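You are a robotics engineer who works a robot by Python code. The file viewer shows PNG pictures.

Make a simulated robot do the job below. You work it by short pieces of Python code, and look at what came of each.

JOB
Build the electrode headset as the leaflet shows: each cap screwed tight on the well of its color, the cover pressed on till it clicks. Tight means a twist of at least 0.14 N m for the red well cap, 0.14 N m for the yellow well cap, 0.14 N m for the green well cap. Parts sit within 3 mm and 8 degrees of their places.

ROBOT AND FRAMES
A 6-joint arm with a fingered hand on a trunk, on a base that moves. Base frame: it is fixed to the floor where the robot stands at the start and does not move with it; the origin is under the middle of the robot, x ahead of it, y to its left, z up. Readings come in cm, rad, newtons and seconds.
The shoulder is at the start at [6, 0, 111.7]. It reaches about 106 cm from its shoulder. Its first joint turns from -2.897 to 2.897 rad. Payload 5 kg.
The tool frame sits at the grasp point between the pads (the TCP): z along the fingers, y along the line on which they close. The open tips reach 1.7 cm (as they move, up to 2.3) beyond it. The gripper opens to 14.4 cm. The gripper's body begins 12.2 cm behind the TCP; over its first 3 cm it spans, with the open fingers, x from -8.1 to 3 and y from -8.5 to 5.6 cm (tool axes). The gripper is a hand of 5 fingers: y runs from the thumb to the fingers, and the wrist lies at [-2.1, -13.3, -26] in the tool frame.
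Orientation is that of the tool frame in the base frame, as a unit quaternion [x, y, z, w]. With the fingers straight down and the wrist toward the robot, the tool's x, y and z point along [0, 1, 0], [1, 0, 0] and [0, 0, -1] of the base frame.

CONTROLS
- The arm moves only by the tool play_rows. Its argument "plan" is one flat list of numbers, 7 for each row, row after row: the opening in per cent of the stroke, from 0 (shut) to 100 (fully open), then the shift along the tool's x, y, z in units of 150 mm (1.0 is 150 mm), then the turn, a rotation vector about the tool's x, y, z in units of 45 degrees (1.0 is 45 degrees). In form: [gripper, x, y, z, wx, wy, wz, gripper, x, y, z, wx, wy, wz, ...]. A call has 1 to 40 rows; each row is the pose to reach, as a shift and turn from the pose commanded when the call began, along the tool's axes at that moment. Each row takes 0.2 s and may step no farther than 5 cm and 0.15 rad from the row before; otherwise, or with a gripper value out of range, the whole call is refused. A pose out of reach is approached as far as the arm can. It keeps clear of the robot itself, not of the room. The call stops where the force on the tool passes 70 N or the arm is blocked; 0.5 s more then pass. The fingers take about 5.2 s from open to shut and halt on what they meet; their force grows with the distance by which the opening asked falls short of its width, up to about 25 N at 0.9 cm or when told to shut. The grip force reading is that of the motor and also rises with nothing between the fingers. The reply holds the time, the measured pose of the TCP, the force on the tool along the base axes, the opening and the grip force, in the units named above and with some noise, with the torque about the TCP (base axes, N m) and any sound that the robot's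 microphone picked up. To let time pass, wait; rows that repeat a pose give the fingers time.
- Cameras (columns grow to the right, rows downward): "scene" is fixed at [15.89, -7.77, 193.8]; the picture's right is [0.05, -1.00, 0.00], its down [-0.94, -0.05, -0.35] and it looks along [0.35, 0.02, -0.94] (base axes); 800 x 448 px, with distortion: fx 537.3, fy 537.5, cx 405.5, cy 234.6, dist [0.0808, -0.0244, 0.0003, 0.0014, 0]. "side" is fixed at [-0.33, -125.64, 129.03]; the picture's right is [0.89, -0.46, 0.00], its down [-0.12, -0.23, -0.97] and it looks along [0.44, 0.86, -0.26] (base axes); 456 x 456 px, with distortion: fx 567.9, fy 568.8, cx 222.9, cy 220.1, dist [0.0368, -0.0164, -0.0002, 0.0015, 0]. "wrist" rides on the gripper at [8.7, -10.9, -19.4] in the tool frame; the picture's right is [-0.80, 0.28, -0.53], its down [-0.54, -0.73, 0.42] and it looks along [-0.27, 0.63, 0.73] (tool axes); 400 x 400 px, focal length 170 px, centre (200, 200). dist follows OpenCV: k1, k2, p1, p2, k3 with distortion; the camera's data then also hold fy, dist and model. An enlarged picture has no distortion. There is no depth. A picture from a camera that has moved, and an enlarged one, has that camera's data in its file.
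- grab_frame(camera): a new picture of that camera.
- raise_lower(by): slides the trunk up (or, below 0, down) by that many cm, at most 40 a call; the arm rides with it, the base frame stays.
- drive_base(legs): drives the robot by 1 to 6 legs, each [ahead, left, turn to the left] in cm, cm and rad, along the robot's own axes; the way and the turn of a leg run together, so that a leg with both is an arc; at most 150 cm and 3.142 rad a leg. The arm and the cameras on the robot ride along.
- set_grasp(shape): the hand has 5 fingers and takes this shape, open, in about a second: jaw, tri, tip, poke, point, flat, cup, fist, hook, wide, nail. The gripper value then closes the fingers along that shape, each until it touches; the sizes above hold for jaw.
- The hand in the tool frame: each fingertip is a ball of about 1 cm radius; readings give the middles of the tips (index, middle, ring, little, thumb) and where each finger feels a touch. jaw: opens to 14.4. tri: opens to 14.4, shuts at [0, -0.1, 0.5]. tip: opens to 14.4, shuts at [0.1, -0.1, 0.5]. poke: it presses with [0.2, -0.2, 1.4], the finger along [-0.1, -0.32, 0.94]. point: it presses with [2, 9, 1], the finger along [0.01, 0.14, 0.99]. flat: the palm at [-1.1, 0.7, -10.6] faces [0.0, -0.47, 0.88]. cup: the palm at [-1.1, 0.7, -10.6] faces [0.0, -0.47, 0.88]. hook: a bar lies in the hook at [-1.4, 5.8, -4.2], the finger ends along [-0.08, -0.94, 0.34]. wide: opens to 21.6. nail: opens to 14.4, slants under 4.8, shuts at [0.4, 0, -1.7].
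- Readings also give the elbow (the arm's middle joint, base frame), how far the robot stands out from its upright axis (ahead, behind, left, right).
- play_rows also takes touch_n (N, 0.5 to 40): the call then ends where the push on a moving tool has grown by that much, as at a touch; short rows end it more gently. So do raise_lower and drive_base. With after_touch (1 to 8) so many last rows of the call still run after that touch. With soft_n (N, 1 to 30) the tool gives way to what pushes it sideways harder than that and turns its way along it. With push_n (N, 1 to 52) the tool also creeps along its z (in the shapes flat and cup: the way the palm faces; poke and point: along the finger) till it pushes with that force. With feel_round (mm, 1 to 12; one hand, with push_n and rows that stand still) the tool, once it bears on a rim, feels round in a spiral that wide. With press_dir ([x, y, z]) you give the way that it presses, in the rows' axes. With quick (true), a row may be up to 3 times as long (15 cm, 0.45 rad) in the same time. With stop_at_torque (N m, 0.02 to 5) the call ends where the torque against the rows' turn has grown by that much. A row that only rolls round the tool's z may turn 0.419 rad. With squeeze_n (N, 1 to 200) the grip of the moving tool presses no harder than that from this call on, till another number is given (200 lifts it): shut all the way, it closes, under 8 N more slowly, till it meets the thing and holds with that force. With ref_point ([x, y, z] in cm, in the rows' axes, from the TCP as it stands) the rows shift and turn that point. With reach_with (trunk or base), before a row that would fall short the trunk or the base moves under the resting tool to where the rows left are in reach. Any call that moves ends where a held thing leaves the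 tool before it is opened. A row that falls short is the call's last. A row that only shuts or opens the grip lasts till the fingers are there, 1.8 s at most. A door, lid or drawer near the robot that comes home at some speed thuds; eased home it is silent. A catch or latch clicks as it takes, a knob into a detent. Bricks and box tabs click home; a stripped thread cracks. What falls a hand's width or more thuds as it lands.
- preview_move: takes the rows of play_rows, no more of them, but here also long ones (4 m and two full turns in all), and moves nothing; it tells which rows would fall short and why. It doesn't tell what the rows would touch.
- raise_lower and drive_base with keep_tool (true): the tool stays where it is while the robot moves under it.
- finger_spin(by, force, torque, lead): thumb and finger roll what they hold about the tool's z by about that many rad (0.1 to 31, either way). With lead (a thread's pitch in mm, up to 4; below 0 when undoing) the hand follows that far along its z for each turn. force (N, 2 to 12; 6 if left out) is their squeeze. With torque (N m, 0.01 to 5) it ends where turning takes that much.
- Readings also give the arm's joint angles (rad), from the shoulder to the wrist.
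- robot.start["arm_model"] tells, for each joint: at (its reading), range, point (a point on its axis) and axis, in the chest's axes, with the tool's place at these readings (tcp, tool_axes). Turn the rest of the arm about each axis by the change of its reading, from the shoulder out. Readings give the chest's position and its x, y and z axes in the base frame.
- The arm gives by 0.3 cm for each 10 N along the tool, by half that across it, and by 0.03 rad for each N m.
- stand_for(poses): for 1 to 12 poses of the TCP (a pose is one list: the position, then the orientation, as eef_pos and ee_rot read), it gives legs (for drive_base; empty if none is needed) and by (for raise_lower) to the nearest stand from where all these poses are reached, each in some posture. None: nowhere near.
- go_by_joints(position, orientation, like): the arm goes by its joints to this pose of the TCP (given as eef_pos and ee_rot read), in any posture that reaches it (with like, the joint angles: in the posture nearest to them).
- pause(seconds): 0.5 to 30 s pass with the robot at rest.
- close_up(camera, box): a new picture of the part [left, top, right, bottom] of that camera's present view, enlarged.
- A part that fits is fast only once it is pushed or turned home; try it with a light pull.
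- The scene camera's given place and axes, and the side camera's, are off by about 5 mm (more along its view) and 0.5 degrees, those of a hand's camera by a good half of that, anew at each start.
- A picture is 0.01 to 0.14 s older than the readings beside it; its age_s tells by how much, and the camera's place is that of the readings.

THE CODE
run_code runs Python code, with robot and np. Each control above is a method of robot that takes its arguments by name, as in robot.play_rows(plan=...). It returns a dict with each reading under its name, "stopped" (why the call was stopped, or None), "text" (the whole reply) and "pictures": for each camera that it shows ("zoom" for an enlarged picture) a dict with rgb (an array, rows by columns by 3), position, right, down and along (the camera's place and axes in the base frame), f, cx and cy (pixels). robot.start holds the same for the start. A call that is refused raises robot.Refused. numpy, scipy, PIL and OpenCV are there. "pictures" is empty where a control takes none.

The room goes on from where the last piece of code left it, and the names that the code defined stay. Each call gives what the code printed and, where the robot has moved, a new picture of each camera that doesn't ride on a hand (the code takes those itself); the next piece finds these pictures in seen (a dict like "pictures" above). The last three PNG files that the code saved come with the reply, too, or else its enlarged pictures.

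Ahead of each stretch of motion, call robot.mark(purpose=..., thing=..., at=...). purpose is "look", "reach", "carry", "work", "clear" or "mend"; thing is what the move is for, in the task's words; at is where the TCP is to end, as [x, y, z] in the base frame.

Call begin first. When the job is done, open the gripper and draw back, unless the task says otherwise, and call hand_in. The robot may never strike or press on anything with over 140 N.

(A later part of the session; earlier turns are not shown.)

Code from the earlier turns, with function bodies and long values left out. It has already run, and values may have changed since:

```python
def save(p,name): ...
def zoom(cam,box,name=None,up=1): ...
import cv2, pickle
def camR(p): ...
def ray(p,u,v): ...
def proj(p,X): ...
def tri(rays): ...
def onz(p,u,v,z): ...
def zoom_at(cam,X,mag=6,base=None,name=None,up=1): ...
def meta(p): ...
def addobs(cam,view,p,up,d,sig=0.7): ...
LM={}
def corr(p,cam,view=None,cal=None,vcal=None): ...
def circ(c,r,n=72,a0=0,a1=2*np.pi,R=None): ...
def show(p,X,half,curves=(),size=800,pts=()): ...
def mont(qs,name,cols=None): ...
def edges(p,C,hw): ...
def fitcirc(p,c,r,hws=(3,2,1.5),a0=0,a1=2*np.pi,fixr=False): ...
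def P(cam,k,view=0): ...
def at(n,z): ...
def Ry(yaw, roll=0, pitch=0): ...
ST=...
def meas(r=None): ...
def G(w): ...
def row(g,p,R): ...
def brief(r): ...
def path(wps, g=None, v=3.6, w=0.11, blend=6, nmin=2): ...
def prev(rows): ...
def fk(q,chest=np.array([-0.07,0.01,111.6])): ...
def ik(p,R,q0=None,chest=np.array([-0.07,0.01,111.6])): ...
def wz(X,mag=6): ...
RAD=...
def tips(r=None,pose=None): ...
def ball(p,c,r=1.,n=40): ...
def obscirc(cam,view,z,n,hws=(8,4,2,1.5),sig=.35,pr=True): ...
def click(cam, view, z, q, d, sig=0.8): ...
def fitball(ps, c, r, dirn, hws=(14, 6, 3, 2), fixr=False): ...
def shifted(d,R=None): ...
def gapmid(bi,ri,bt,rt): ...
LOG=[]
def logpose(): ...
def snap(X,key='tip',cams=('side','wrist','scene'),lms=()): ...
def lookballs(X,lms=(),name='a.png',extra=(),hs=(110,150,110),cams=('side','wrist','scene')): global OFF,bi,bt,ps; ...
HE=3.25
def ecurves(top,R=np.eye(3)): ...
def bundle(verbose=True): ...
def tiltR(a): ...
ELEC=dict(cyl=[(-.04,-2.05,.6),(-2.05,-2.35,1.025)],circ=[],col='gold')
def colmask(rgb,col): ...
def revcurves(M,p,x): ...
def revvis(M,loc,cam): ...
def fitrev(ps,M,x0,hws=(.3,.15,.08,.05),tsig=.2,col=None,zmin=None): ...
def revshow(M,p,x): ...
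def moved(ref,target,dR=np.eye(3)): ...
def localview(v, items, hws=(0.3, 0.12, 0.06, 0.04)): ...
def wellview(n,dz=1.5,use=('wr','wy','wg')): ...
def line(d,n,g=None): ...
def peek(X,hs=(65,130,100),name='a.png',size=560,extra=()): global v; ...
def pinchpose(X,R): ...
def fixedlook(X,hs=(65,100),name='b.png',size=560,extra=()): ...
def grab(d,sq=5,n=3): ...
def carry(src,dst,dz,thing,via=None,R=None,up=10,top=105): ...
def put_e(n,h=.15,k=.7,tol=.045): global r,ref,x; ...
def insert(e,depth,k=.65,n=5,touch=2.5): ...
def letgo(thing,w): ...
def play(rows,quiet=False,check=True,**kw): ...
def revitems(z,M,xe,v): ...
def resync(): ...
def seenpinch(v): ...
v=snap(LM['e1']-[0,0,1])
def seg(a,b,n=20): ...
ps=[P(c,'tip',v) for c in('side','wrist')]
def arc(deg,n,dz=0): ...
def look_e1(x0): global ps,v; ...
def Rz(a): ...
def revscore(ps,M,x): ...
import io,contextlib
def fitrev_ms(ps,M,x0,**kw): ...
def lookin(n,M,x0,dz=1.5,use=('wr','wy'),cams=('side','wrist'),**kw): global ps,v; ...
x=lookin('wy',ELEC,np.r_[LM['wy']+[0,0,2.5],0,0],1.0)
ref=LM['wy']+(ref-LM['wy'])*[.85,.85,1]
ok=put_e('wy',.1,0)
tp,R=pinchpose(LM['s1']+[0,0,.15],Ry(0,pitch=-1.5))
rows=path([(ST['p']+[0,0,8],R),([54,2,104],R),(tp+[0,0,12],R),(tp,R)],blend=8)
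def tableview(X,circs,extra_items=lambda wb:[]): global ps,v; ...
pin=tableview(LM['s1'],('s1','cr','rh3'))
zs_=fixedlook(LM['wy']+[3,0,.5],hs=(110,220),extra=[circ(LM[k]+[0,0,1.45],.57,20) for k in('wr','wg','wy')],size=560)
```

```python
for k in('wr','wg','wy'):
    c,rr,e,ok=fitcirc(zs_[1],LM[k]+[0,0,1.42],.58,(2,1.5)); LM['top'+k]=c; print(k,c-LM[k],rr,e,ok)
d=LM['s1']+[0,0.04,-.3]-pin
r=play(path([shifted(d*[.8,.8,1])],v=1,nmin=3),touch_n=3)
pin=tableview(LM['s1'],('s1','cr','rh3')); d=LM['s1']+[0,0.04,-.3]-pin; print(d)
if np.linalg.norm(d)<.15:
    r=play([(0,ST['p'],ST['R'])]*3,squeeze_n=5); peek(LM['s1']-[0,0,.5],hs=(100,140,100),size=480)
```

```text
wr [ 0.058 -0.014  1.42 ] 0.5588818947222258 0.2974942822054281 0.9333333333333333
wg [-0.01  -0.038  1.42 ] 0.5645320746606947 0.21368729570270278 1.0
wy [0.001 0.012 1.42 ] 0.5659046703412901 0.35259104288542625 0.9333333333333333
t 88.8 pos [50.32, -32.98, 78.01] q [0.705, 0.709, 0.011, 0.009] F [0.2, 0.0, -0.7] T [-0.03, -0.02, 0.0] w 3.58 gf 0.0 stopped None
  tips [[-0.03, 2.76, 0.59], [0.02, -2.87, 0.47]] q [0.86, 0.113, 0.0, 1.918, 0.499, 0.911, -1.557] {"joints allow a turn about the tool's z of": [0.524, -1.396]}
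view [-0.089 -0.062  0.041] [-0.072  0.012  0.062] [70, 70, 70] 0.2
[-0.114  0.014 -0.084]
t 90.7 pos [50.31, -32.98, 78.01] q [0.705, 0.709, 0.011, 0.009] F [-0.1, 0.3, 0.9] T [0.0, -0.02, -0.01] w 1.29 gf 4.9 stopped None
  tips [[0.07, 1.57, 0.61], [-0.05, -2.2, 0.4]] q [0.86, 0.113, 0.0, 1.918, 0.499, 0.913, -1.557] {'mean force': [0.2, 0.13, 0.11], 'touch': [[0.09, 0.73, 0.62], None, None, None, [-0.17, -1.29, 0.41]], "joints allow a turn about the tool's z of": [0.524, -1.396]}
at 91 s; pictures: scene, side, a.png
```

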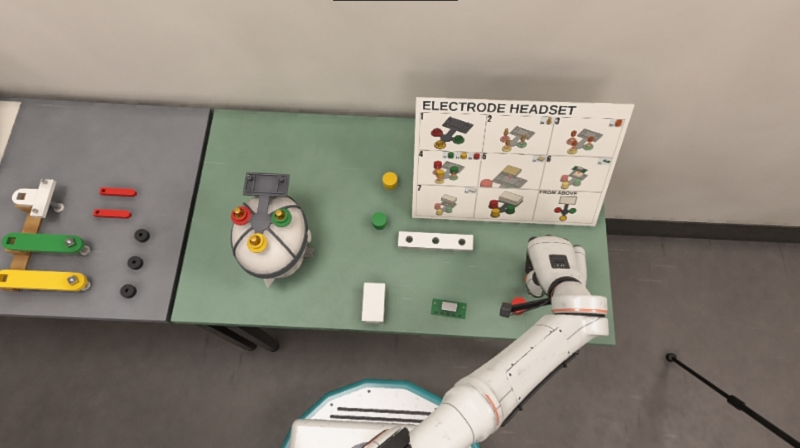

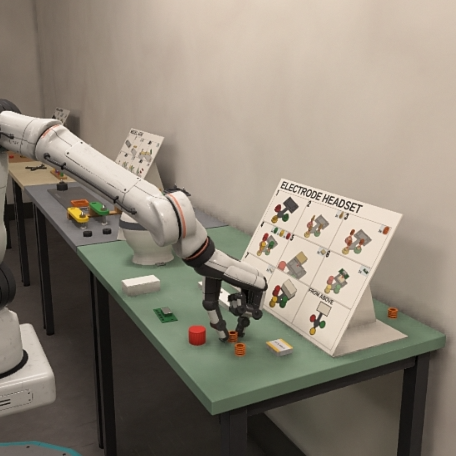

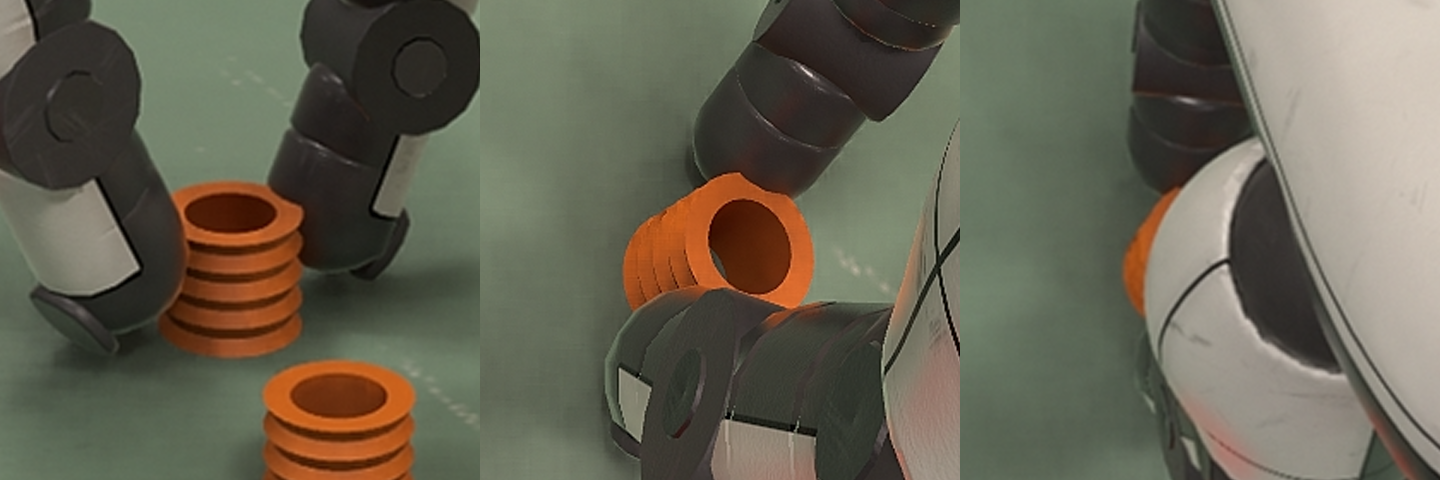

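```python
HS=1.70
SPR=dict(cyl=[(0,-HS,1.025)],circ=[(0,.648)],col='orange',nosil=True)
def revcurves(M,p,x):
    R=tiltR(x[3:5]);c=x[:3];cam=R.T@(p['position']-c);out=[]
    for z0,z1,r in M['cyl']:
        out+=[circ([0,0,z0],r,60),circ([0,0,z1],r,60)]
        if M.get('nosil'): continue
        a=np.arctan2(cam[1],cam[0]);b=np.arccos(min(1,r/np.hypot(cam[0],cam[1])))
        for s in(1,-1):
            zz=np.linspace(z0,z1,max(3,int(abs(z1-z0)*10)));out.append(np.c_[0*zz+r*np.cos(a+s*b),0*zz+r*np.sin(a+s*b),zz])
    out+=[circ([0,0,z],r,60) for z,r in M['circ']]
    return [o@R.T+c for o in out],out,cam
def carryto(src,dst,thing,dyaw=0,via=(54,2,105),up=9,top=106):
    tgt=moved(src,dst,Rz(dyaw)); robot.mark(purpose='carry',thing=thing,at=list(tgt[0]))
    rows=path([moved(src,src+[0,0,up]),moved(src,via,Rz(dyaw/2)),moved(src,np.r_[dst[:2],top],Rz(dyaw)),tgt],blend=8)
    return play(rows+[rows[-1]])
r=carryto(LM['s1']+[-.1,0,0],LM['topwg']+[0,0,HS+.55],'spring')
x=lookin('wg',SPR,np.r_[LM['topwg']+[0,0,HS+.5],0,0],2.0); ref=x[:3]-HS*tiltR(x[3:])[:,2]; print(ref-LM['topwg'])
```

```text
t 96.5 pos [54.84, 19.08, 99.95] q [0.705, 0.709, 0.011, 0.009] F [0.4, 0.3, 0.8] T [0.0, -0.01, 0.01] w 1.29 gf 5.0 stopped None
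  tips [[0.07, 1.57, 0.61], [-0.05, -2.2, 0.4]] q [-0.449, -0.169, 0.0, 1.679, -0.649, 1.211, 0.19] {'touch': [[0.02, 0.7, 0.58], None, None, None, [-0.06, -1.3, 0.54]], "joints allow a turn about the tool's z of": [1.571, -2.094]}
view [-0.057 -0.057 -0.067] [-0.021  0.017 -0.013] [45, 90, 69] 0.14
rev [54.42  19.237 99.7  ] tilt [-0.358  0.967] [123, 111] 0.22
[-0.371 -0.121  0.576]
at 97 s; pictures: scene, side, a.png
```

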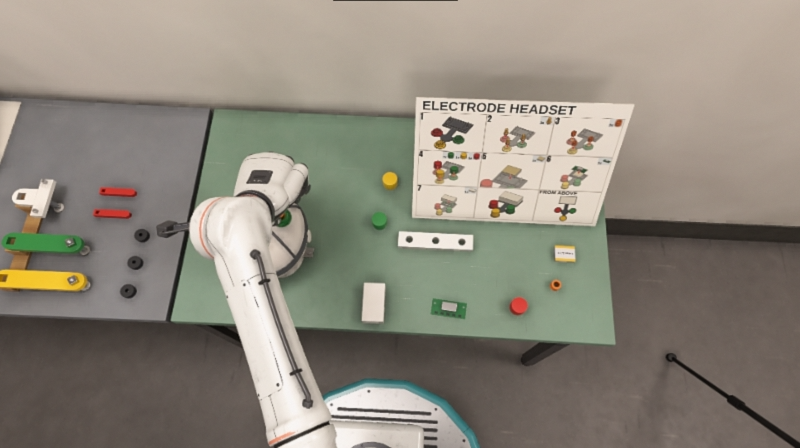

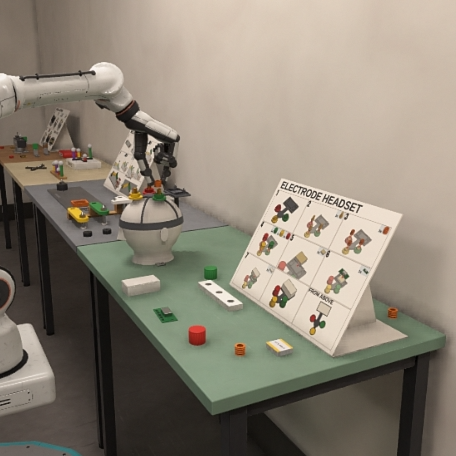

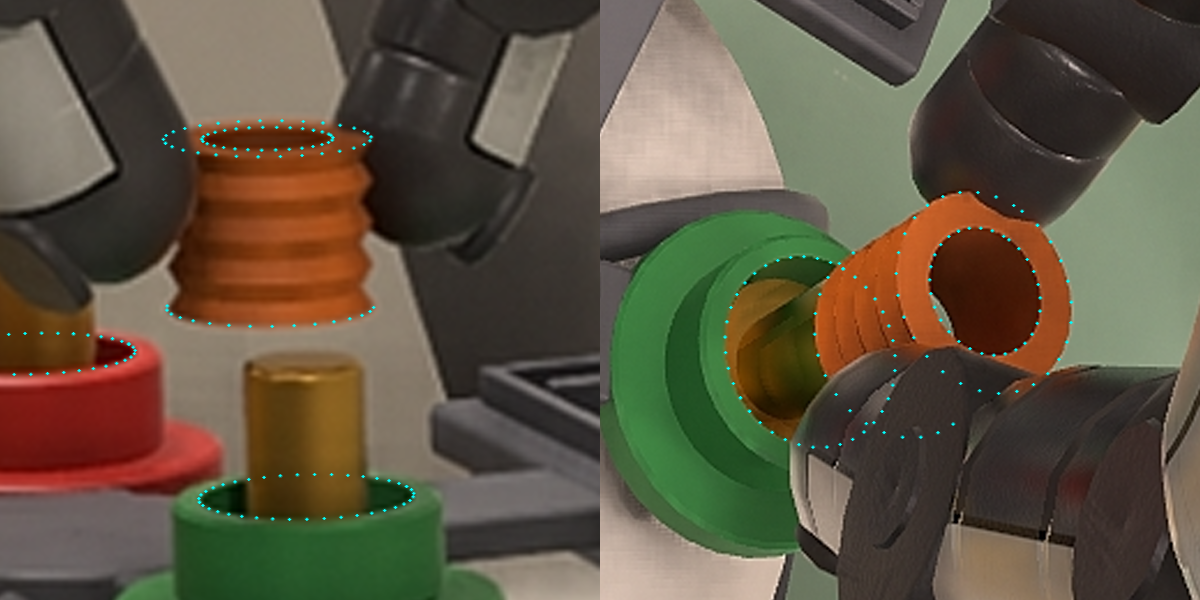

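```python
for k in('wr','wg','wy'): LM['top'+k]=LM['top'+k]+[.008,.006,-.02]
def put_s(n,h=.12,k=0,gain=1.,**kw):
    global x,ref,r
    T=LM['top'+n]; ref_=T+(ref-T)*[gain,gain,1]
    rows=path([moved(ref_,T+[0,0,h],tiltR(x[3:]*k).T)],v=.5,nmin=2)
    r=play(rows+[rows[-1]],quiet=True)
    x=lookin(n,SPR,np.r_[T+[0,0,HS+h],x[3:]*(1-k)],1.8,**kw); ref=x[:3]-HS*tiltR(x[3:])[:,2]; e=ref-T; print('offset',e)
    return e
e=put_s('wg',.16,.7)
if np.hypot(*e[:2])>.07: e=put_s('wg',.08,0,.75)
```

```text
view [-0.073 -0.117 -0.12 ] [-0.012  0.025  0.027] [36, 90, 70] 0.12
rev [54.83  19.389 99.234] tilt [-0.023 -1.224] [119, 108] 0.2
offset [0.095 0.035 0.13 ]
view [ 0.023 -0.079 -0.086] [-0.038  0.027  0.057] [39, 90, 70] 0.14
rev [54.609 19.306 99.234] tilt [ 0.028 -1.491] [123, 110] 0.21
offset [-0.118 -0.046  0.131]
at 99 s; pictures: scene, side, a.png
```

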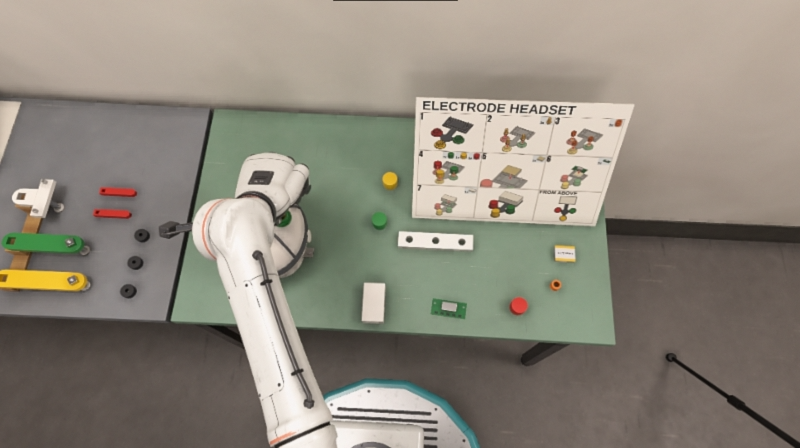

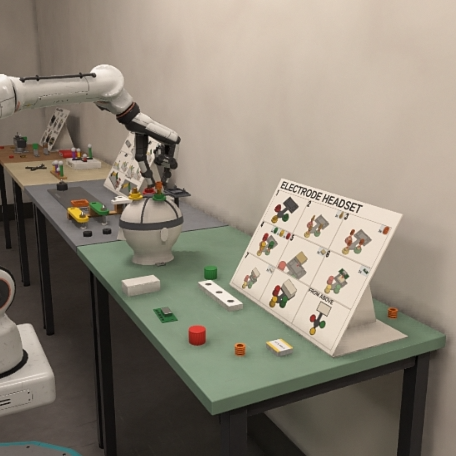

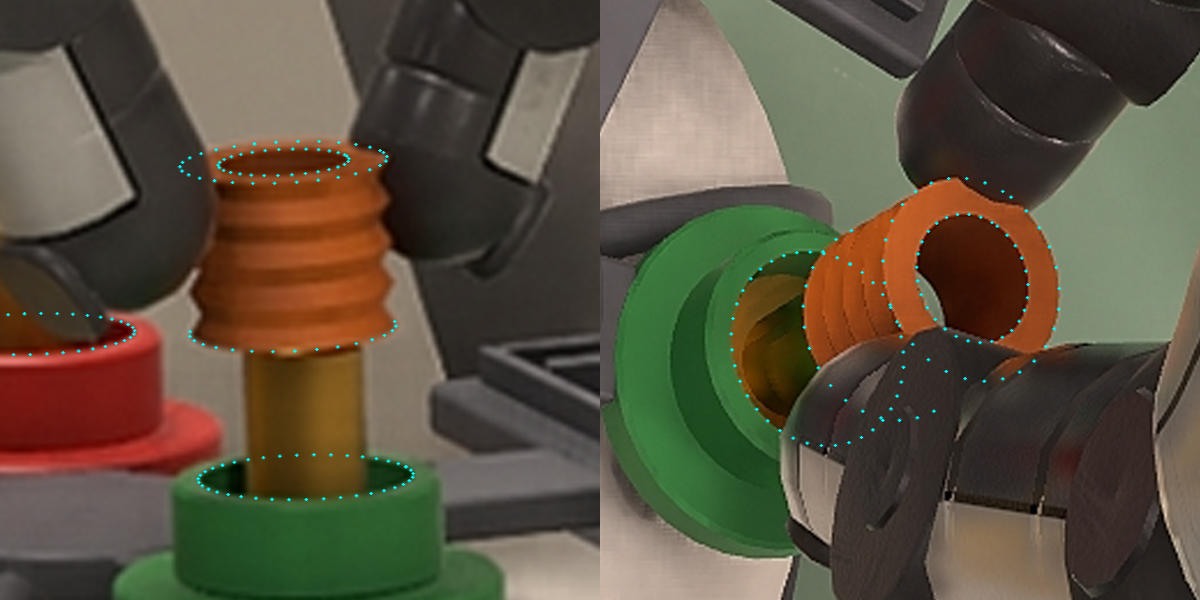

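```python
r=insert(e,.42,k=.4,n=3,touch=2)
x=lookin('wg',SPR,np.r_[LM['topwg']+[0,0,HS-.2],x[3:]],1.8); ref=x[:3]-HS*tiltR(x[3:])[:,2]; e=ref-LM['topwg']; print(e)
```

```text
t 99.9 pos [55.09, 19.25, 99.02] q [0.705, 0.709, 0.016, 0.009] F [0.7, 0.4, -0.2] T [-0.01, 0.0, -0.01] w 1.08 gf 5.0 stopped None
  tips [[0.07, 1.57, 0.61], [0.04, -2.23, 0.52]] q [-0.447, -0.173, 0.0, 1.707, -0.637, 1.169, 0.215] {'touch': [[0.08, 0.69, 0.58], None, None, None, [-0.15, -1.34, 0.54]], "joints allow a turn about the tool's z of": [1.571, -2.094]}
view [-0.031 -0.046 -0.036] [-0.04   0.059 -0.001] [34, 90, 72] 0.13
rev [54.674 19.339 98.741] tilt [ 0.153 -1.087] [114, 106] 0.22
[-0.065 -0.01  -0.363]
at 100 s; pictures: scene, side, a.png
```

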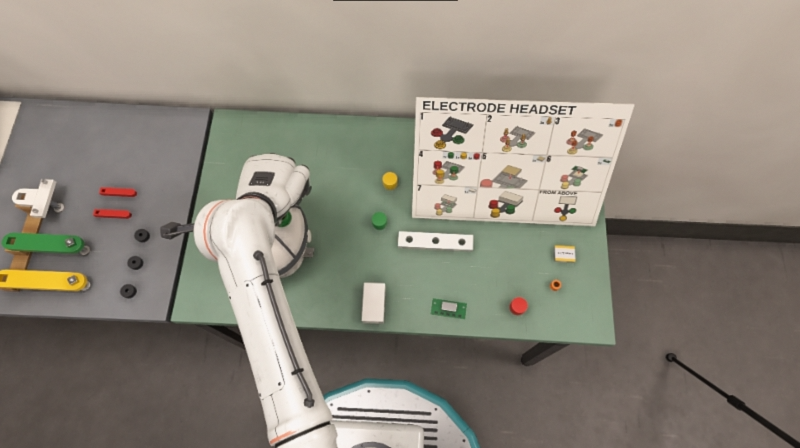

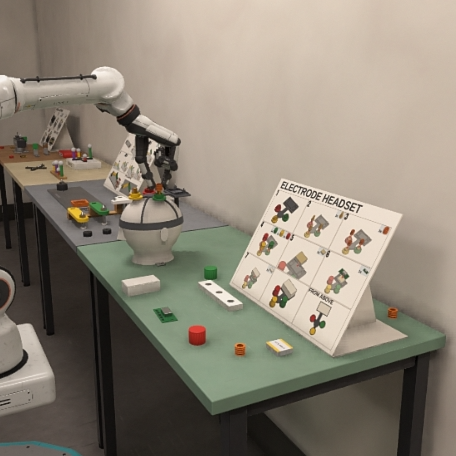

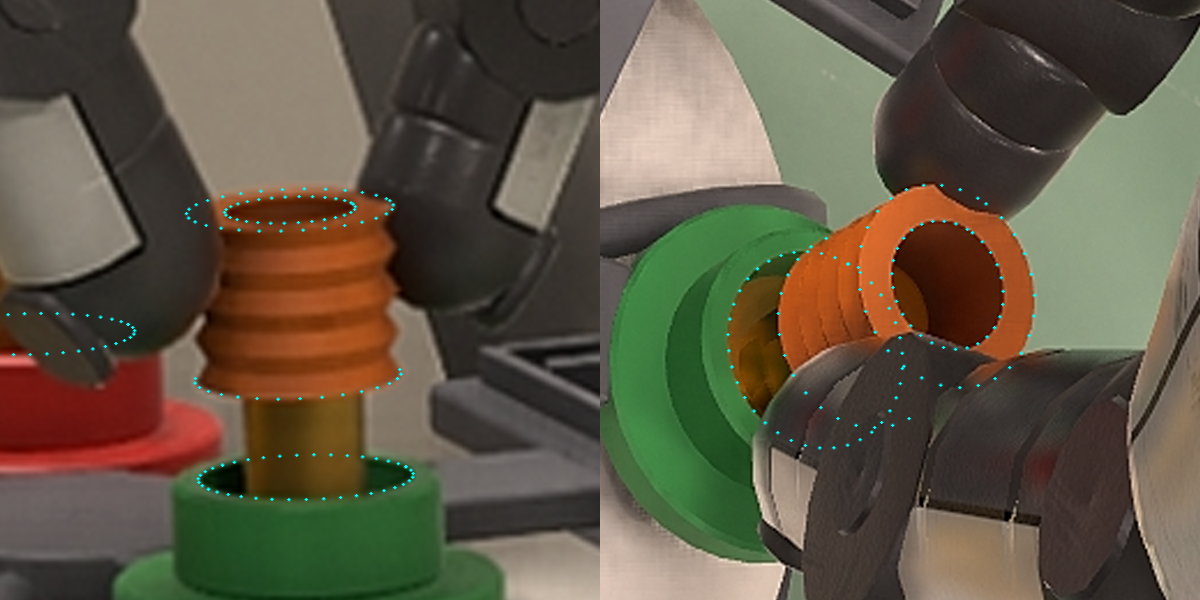

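```python
r=insert(np.array([-.075,0,0]),1.45,k=.7,n=7,touch=2.2)
peek(LM['wg']+[0,0,.7],size=500)
```

```text
t 101.9 pos [55.37, 19.17, 97.65] q [0.705, 0.709, 0.015, 0.008] F [-0.5, 0.5, -0.1] T [-0.01, 0.03, 0.01] w 1.08 gf 5.2 stopped None
  tips [[0.07, 1.57, 0.61], [0.04, -2.23, 0.52]] q [-0.445, -0.176, 0.0, 1.745, -0.63, 1.127, 0.241] {'touch': [[0.07, 0.72, 0.55], None, None, None, [-0.08, -1.28, 0.47]], "joints allow a turn about the tool's z of": [1.571, -2.269]}
at 102 s; pictures: scene, side, a.png
```

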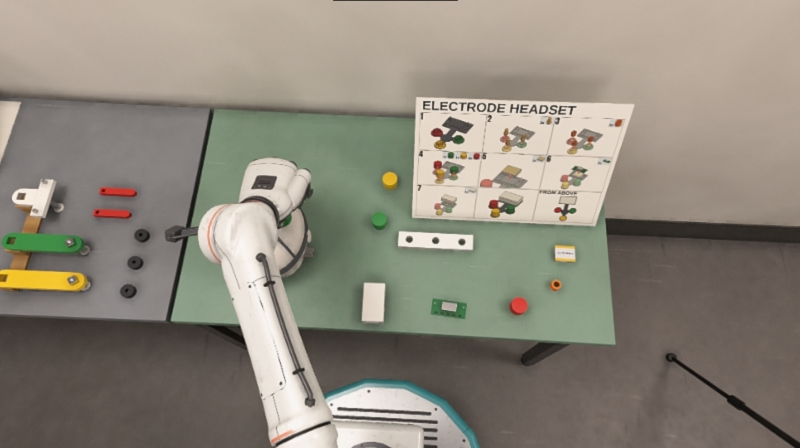

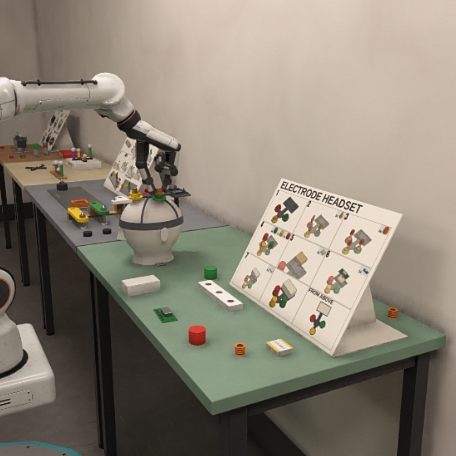

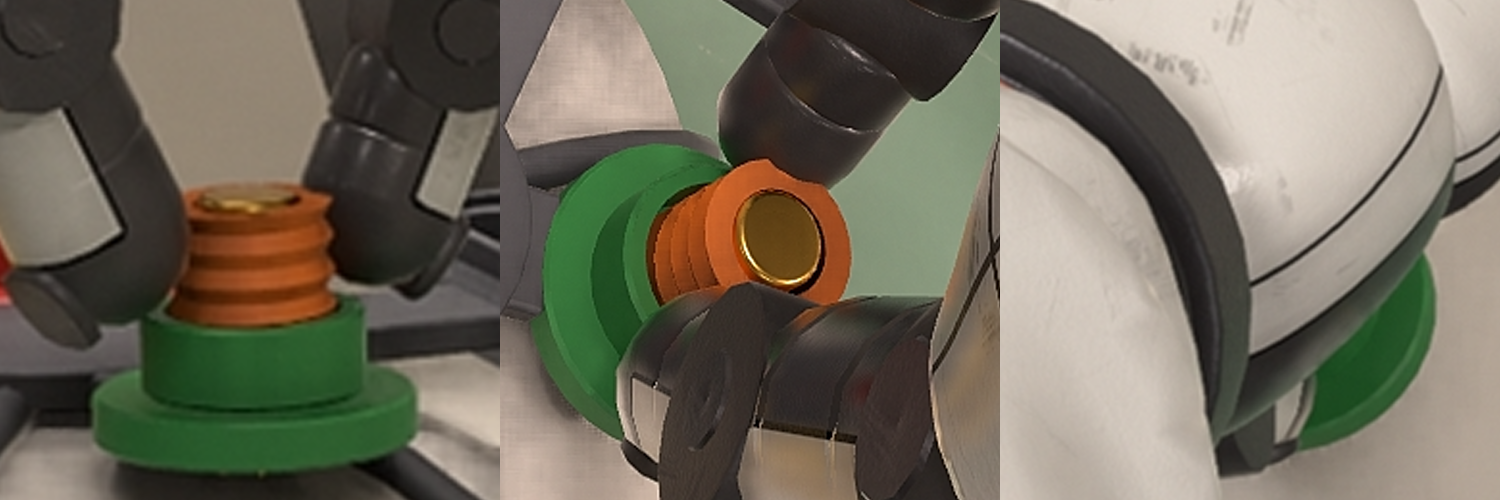

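```python
letgo('spring',3.5); resync()
tp,R=pinchpose(LM['s2']+[0,0,.05],Ry(0,pitch=-1.5))
robot.mark(purpose='reach',thing='spring',at=list(tp-[0,0,.35]))
rows=path([(ST['p']+[0,0,8],R),([54,0,103],R),(tp+[0,0,12],R),(tp,R)],blend=8)
r=play(rows+[rows[-1]])
pin=tableview(LM['s2'],('s2','cr','rh3')); d=LM['s2']+[0.05,0.04,-.3]-pin; print(d)
zs_=fixedlook(LM['wg']+[0,0,.5],extra=[circ(LM['wg']+[0,0,1.08],1.025,30)],size=450)
r=play(path([shifted(d*[.8,.8,1])],v=1,nmin=3),touch_n=3)
pin=tableview(LM['s2'],('s2','cr','rh3')); d=LM['s2']+[0.05,0.04,-.3]-pin; print(d)
if np.linalg.norm(d)<.17 and d[2]>-.1 and r['fingertips'][0][0]<.35:
    r=play([(0,ST['p'],ST['R'])]*3,squeeze_n=5); peek(LM['s2']-[0,0,.5],hs=(100,140,100),size=480)
```

```text
t 110.0 pos [48.66, -38.47, 78.41] q [0.709, 0.705, 0.009, 0.011] F [1.0, -0.3, -0.8] T [0.0, 0.0, -0.02] w 4.09 gf 0.1 stopped None
  tips [[1.04, 2.64, 0.59], [0.02, -2.93, 0.41]] q [0.958, 0.192, 0.0, 1.812, 0.475, 0.997, -1.641] {"joints allow a turn about the tool's z of": [0.524, -1.222]}
view [0.024 0.019 0.148] [-0.007  0.046 -0.056] [70, 59, 70] 0.18
[ 0.158 -0.029 -0.42 ]
t 112.4 pos [48.57, -38.65, 77.85] q [0.709, 0.705, 0.009, 0.011] F [-0.7, 0.4, -0.2] T [0.03, 0.0, 0.01] w 4.09 gf 0.1 stopped None
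  tips [[1.04, 2.64, 0.59], [0.02, -2.93, 0.41]] q [0.956, 0.199, 0.0, 1.813, 0.482, 0.99, -1.646] {"joints allow a turn about the tool's z of": [0.524, -1.222]}
view [ 0.038 -0.022 -0.05 ] [0.003 0.075 0.003] [70, 60, 70] 0.18
[0.139 0.109 0.018]
at 113 s; pictures: scene, side, b.png, a.png
```

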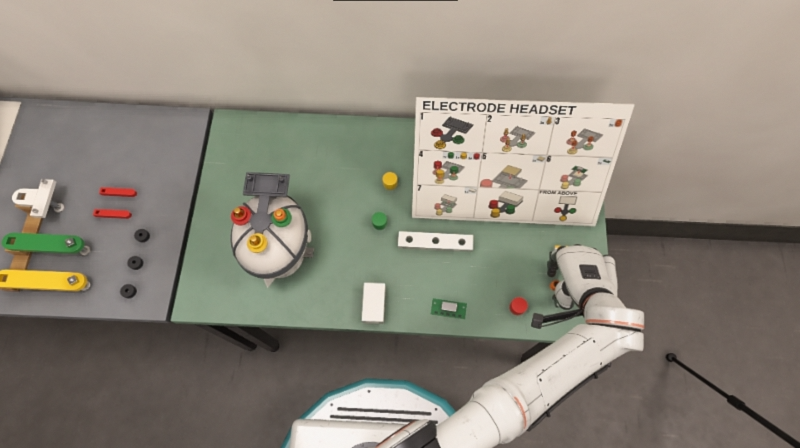

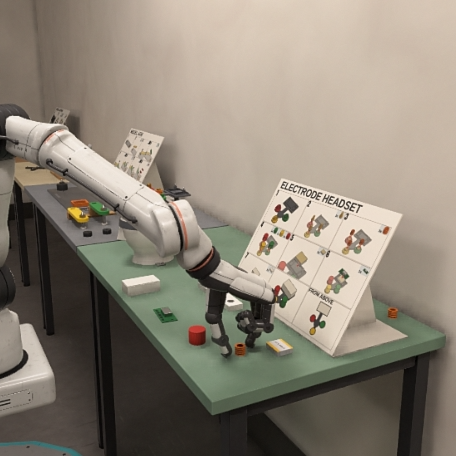

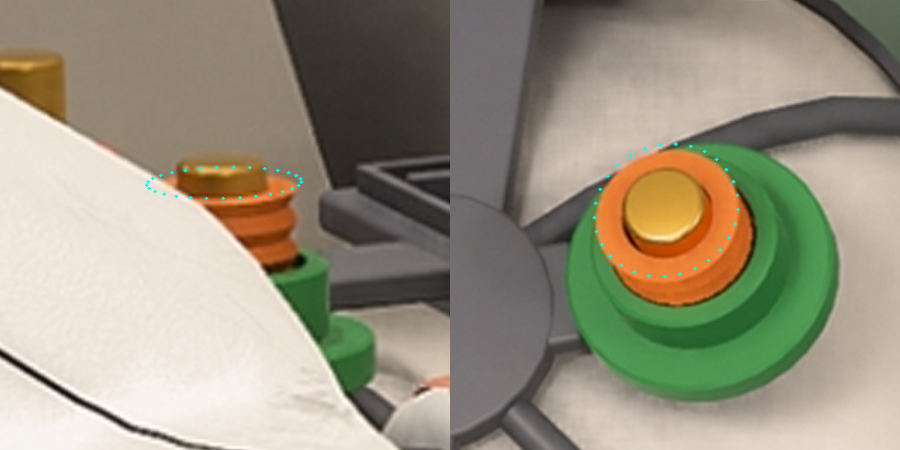

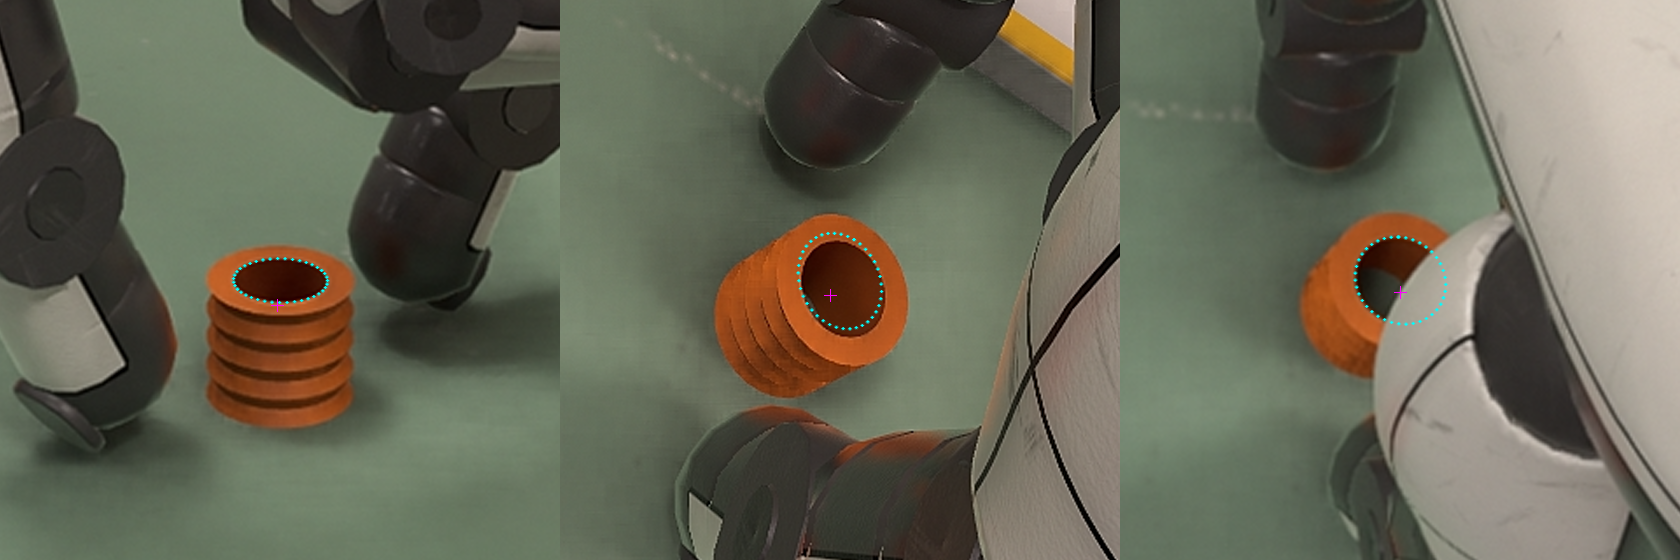

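```python
print(r['fingertips'])
r=play([(G(5.5),ST['p']+[.1,.05,0.03],ST['R'])]*2); print(r['fingertips'])
pin=tableview(LM['s2'],('s2','cr','rh3')); d=LM['s2']+[0.05,0.04,-.3]-pin; print(d)
```

```text
[[1.04, 2.64, 0.59], [-1.92, -0.53, -6.71], [-3.71, -0.92, -7.82], [-5.26, -1.23, -8.8], [0.02, -2.93, 0.41]]
t 115.8 pos [48.9, -38.53, 77.94] q [0.709, 0.705, 0.009, 0.011] F [0.4, -0.5, -0.3] T [0.0, 0.02, 0.04] w 5.75 gf 0.0 stopped None
  tips [[0.91, 3.81, 0.58], [0.02, -3.83, 0.41]] q [0.953, 0.201, 0.0, 1.812, 0.482, 0.986, -1.642] {"joints allow a turn about the tool's z of": [0.524, -1.222]}
[[0.91, 3.81, 0.58], [-2.17, -0.63, -6.71], [-3.71, -0.92, -7.82], [-5.26, -1.23, -8.8], [0.02, -3.83, 0.41]]
view [ 0.077 -0.01  -0.07 ] [0.102 0.001 0.037] [70, 59, 70] 0.18
[-0.043 -0.018  0.007]
at 116 s; pictures: scene, side, a.png
```

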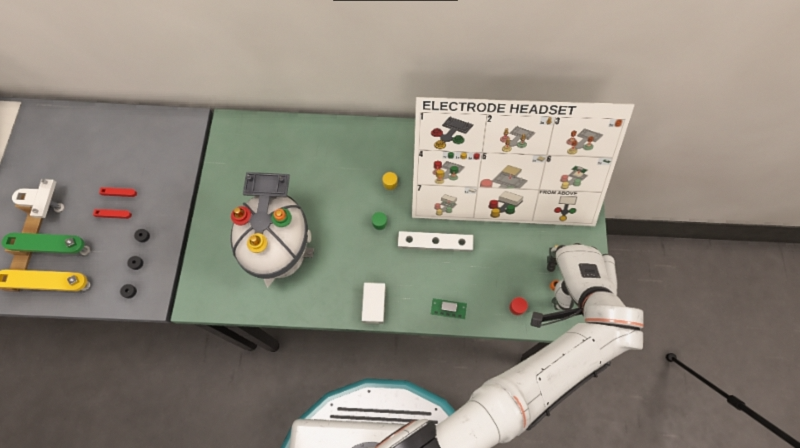

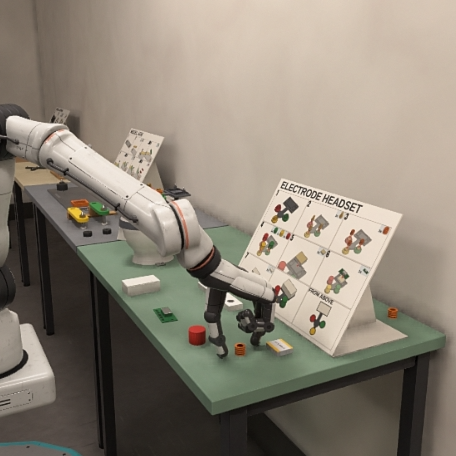

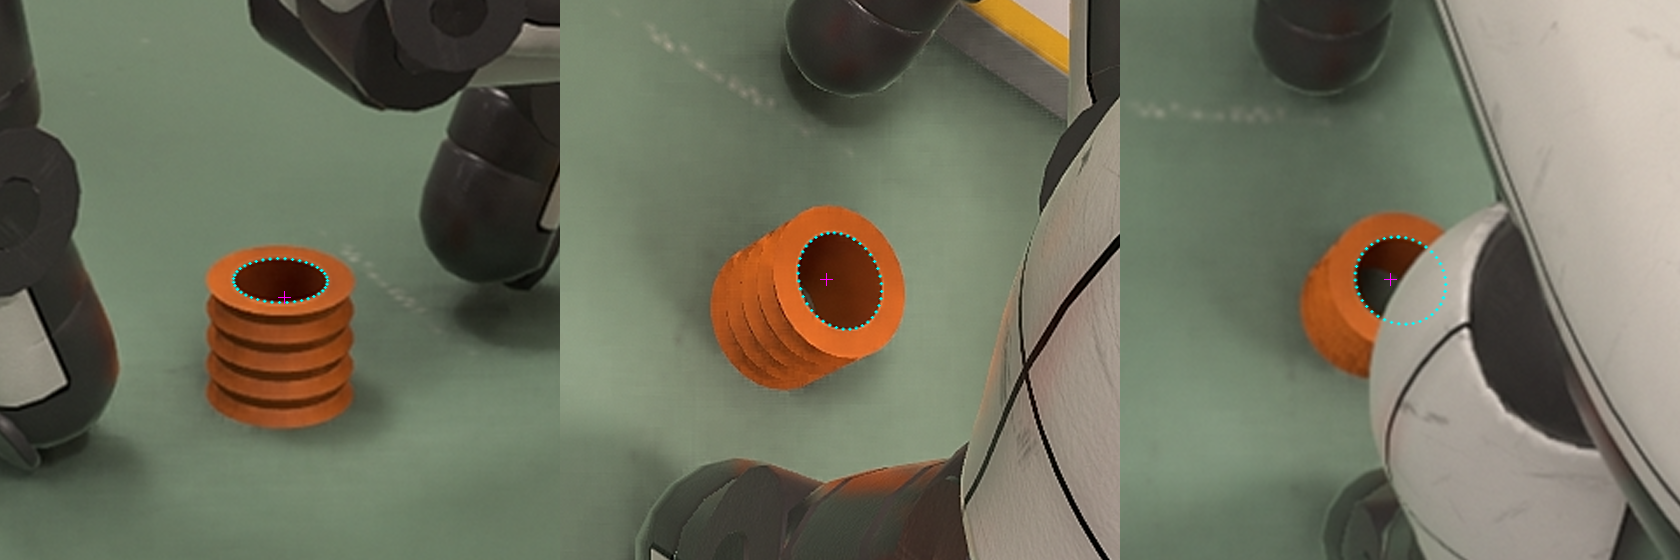

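```python
r=robot.pause(seconds=0.5); ST['r']=r; print(r['clock'],r['grip_width'],r['fingertips'])
a=wz(LM['s2']+[4,0,5],4); b=zoom_at('side',LM['s2']+[2,0,4],6); c=zoom_at('scene',LM['s2']+[3,0,4],6)
mont([cv2.resize(x_,(660,660),interpolation=cv2.INTER_CUBIC) for x_ in (a['rgb'],b['rgb'],c['rgb'][:,176:624])],'a.png')
```

```text
116.3 5.87 [[0.91, 3.81, 0.58], [-2.17, -0.63, -6.71], [-3.71, -0.92, -7.82], [-5.26, -1.23, -8.8], [0.02, -3.83, 0.41]]
at 116 s; pictures: scene, side, a.png
```

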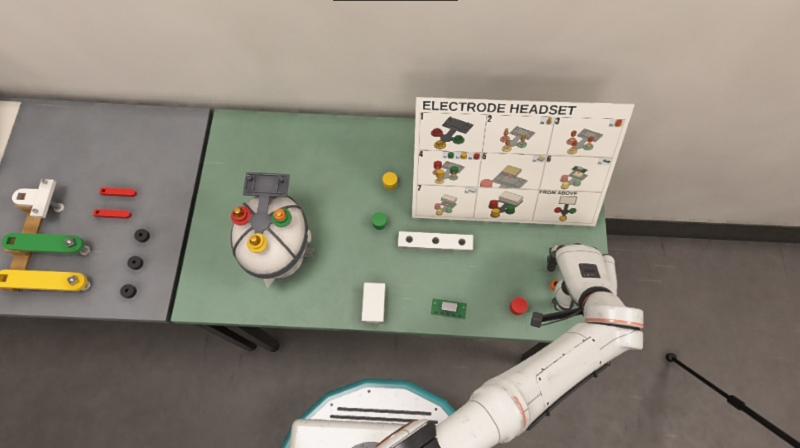

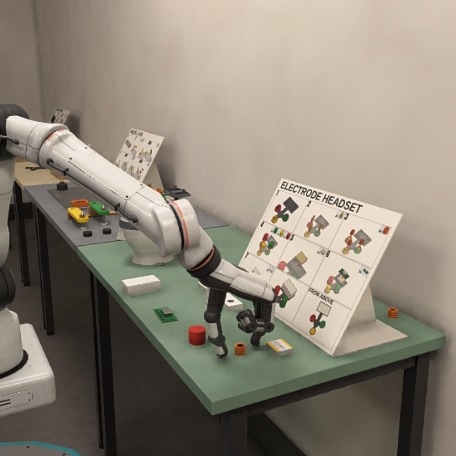

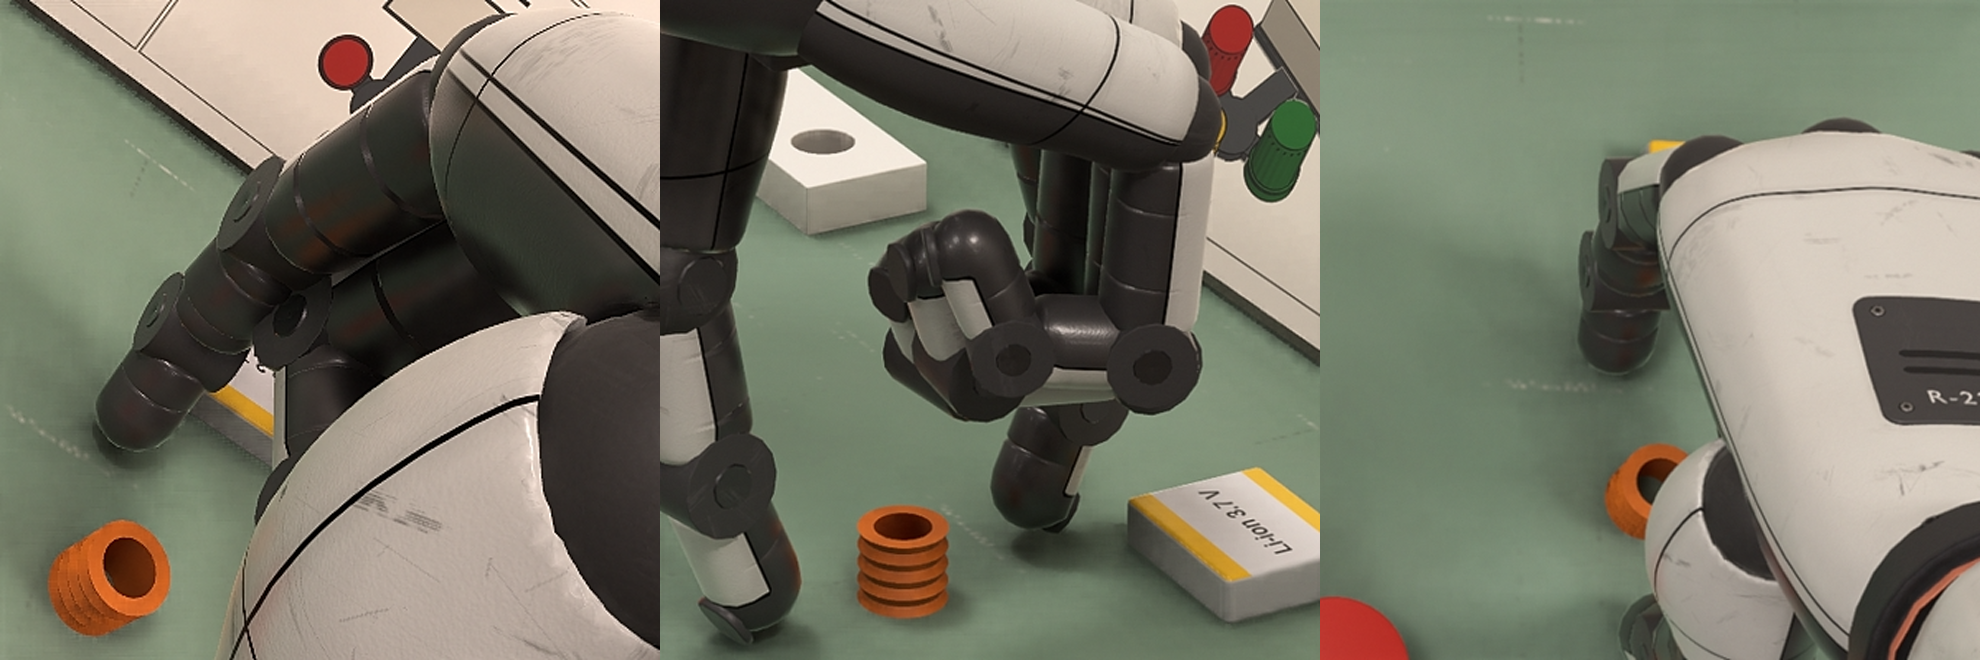

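```python
robot.mark(purpose='mend',thing='spring',at=list(ST['p']))
home=ST['p'].copy()
rows=path([shifted([0,0,2.4])],v=1.2,g=G(3.5)); rows+=[(G(1.3),)+rows[-1][1:]]*4
r=play(rows); print(r['fingertips'])
```

```text
t 122.1 pos [48.88, -38.62, 80.26] q [0.709, 0.705, 0.009, 0.011] F [0.4, 0.4, 0.5] T [-0.03, 0.01, 0.0] w 2.42 gf 5.0 stopped None
  tips [[0.99, 1.81, 0.47], [0.15, -1.2, 0.26]] q [0.955, 0.182, 0.0, 1.775, 0.435, 1.037, -1.609] {'mean force': [-0.07, -0.04, 0.1], "joints allow a turn about the tool's z of": [0.524, -1.222]}
[[0.99, 1.81, 0.47], [-2.06, -0.66, -7.57], [-3.69, -1.06, -8.56], [-5.16, -0.85, -9.45], [0.15, -1.2, 0.26]]
at 122 s; pictures: scene, side
```

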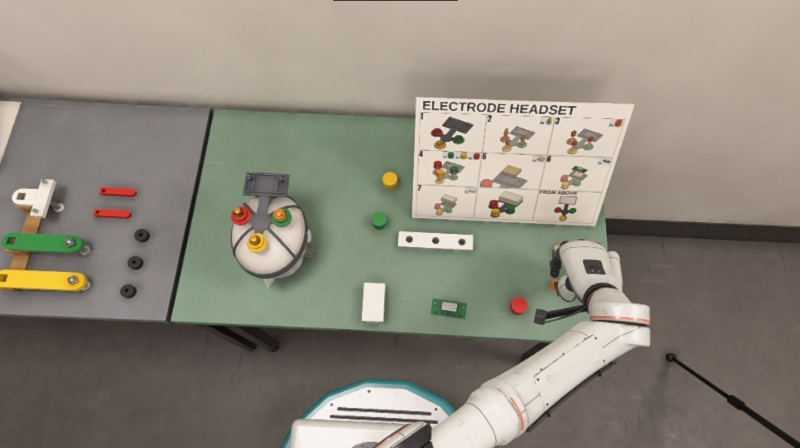

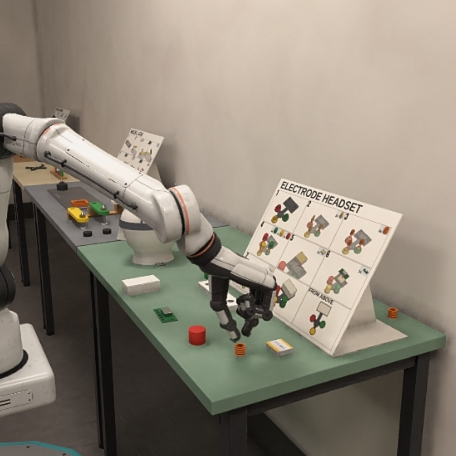

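```python
r=play([(0,ST['p'],ST['R'])]*2,squeeze_n=15); print(r['fingertips'])
```

```text
t 129.9 pos [48.88, -38.62, 80.26] q [0.709, 0.705, 0.009, 0.011] F [0.6, 0.3, 0.4] T [-0.02, 0.03, 0.0] w 2.03 gf 5.3 stopped None
  tips [[0.49, 2.43, 0.44], [0.04, 0.28, 0.01]] q [0.955, 0.182, 0.0, 1.775, 0.436, 1.037, -1.609] {'mean force': [-0.05, -0.06, -0.08], "joints allow a turn about the tool's z of": [0.524, -1.222]}
[[0.49, 2.43, 0.44], [-2.03, -0.82, -7.98], [-3.78, -0.91, -8.8], [-5.23, -0.83, -9.61], [0.04, 0.28, 0.01]]
at 130 s; pictures: scene, side
```

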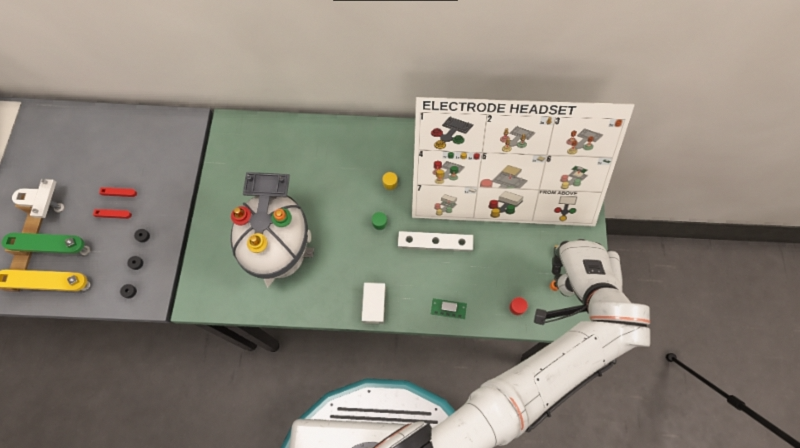

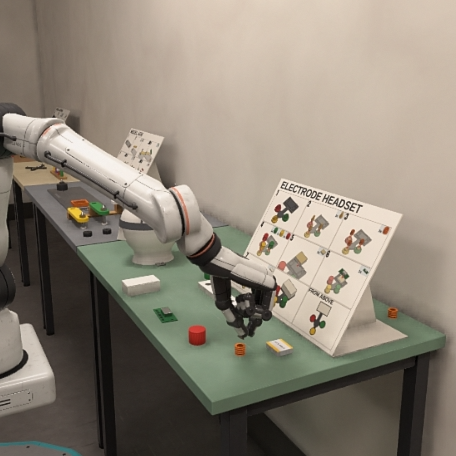

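```python
r=play(path([shifted([0,0,1.5])],v=1.2,g=G(3.5)),quiet=True,squeeze_n=5)
r=robot.set_grasp(shape='tri'); ST['r']=r; print(r['grip_width'],r['fingertips'])
rows=line([0,0,-1.9],16,g=G(3.6)); rows+=[rows[-1]]*3
r=play(rows); print(r['fingertips'])
a=wz(LM['s2']+[1,0,3],4); b=zoom_at('side',LM['s2']+[1,0,4],5); c=zoom_at('scene',LM['s2']+[2,0,4],6)
mont([cv2.resize(x_,(600,600),interpolation=cv2.INTER_CUBIC) for x_ in (a['rgb'],b['rgb'],c['rgb'][:,176:624])],'a.png')
```

```text
13.34 [[1.4, 8.07, 0.44], [-1.98, 7.39, 0.66], [-3.8, -0.94, -7.93], [-5.31, -1.2, -8.77], [0.01, -8.1, 0.31]]
t 138.1 pos [48.77, -38.47, 79.98] q [0.709, 0.705, 0.009, 0.011] F [0.0, 0.1, 0.3] T [-0.01, 0.03, 0.0] w 3.65 gf 0.1 stopped None
  tips [[1.34, 2.79, 0.57], [0.1, -2.91, 0.37]] q [0.955, 0.182, 0.0, 1.784, 0.443, 1.03, -1.614] {'mean force': [-0.18, 0.42, -0.13], "joints allow a turn about the tool's z of": [0.524, -1.222]}
[[1.34, 2.79, 0.57], [-1.38, 2.8, 0.61], [-3.8, -0.94, -7.93], [-5.27, -1.19, -8.75], [0.1, -2.91, 0.37]]
at 138 s; pictures: scene, side, a.png
```

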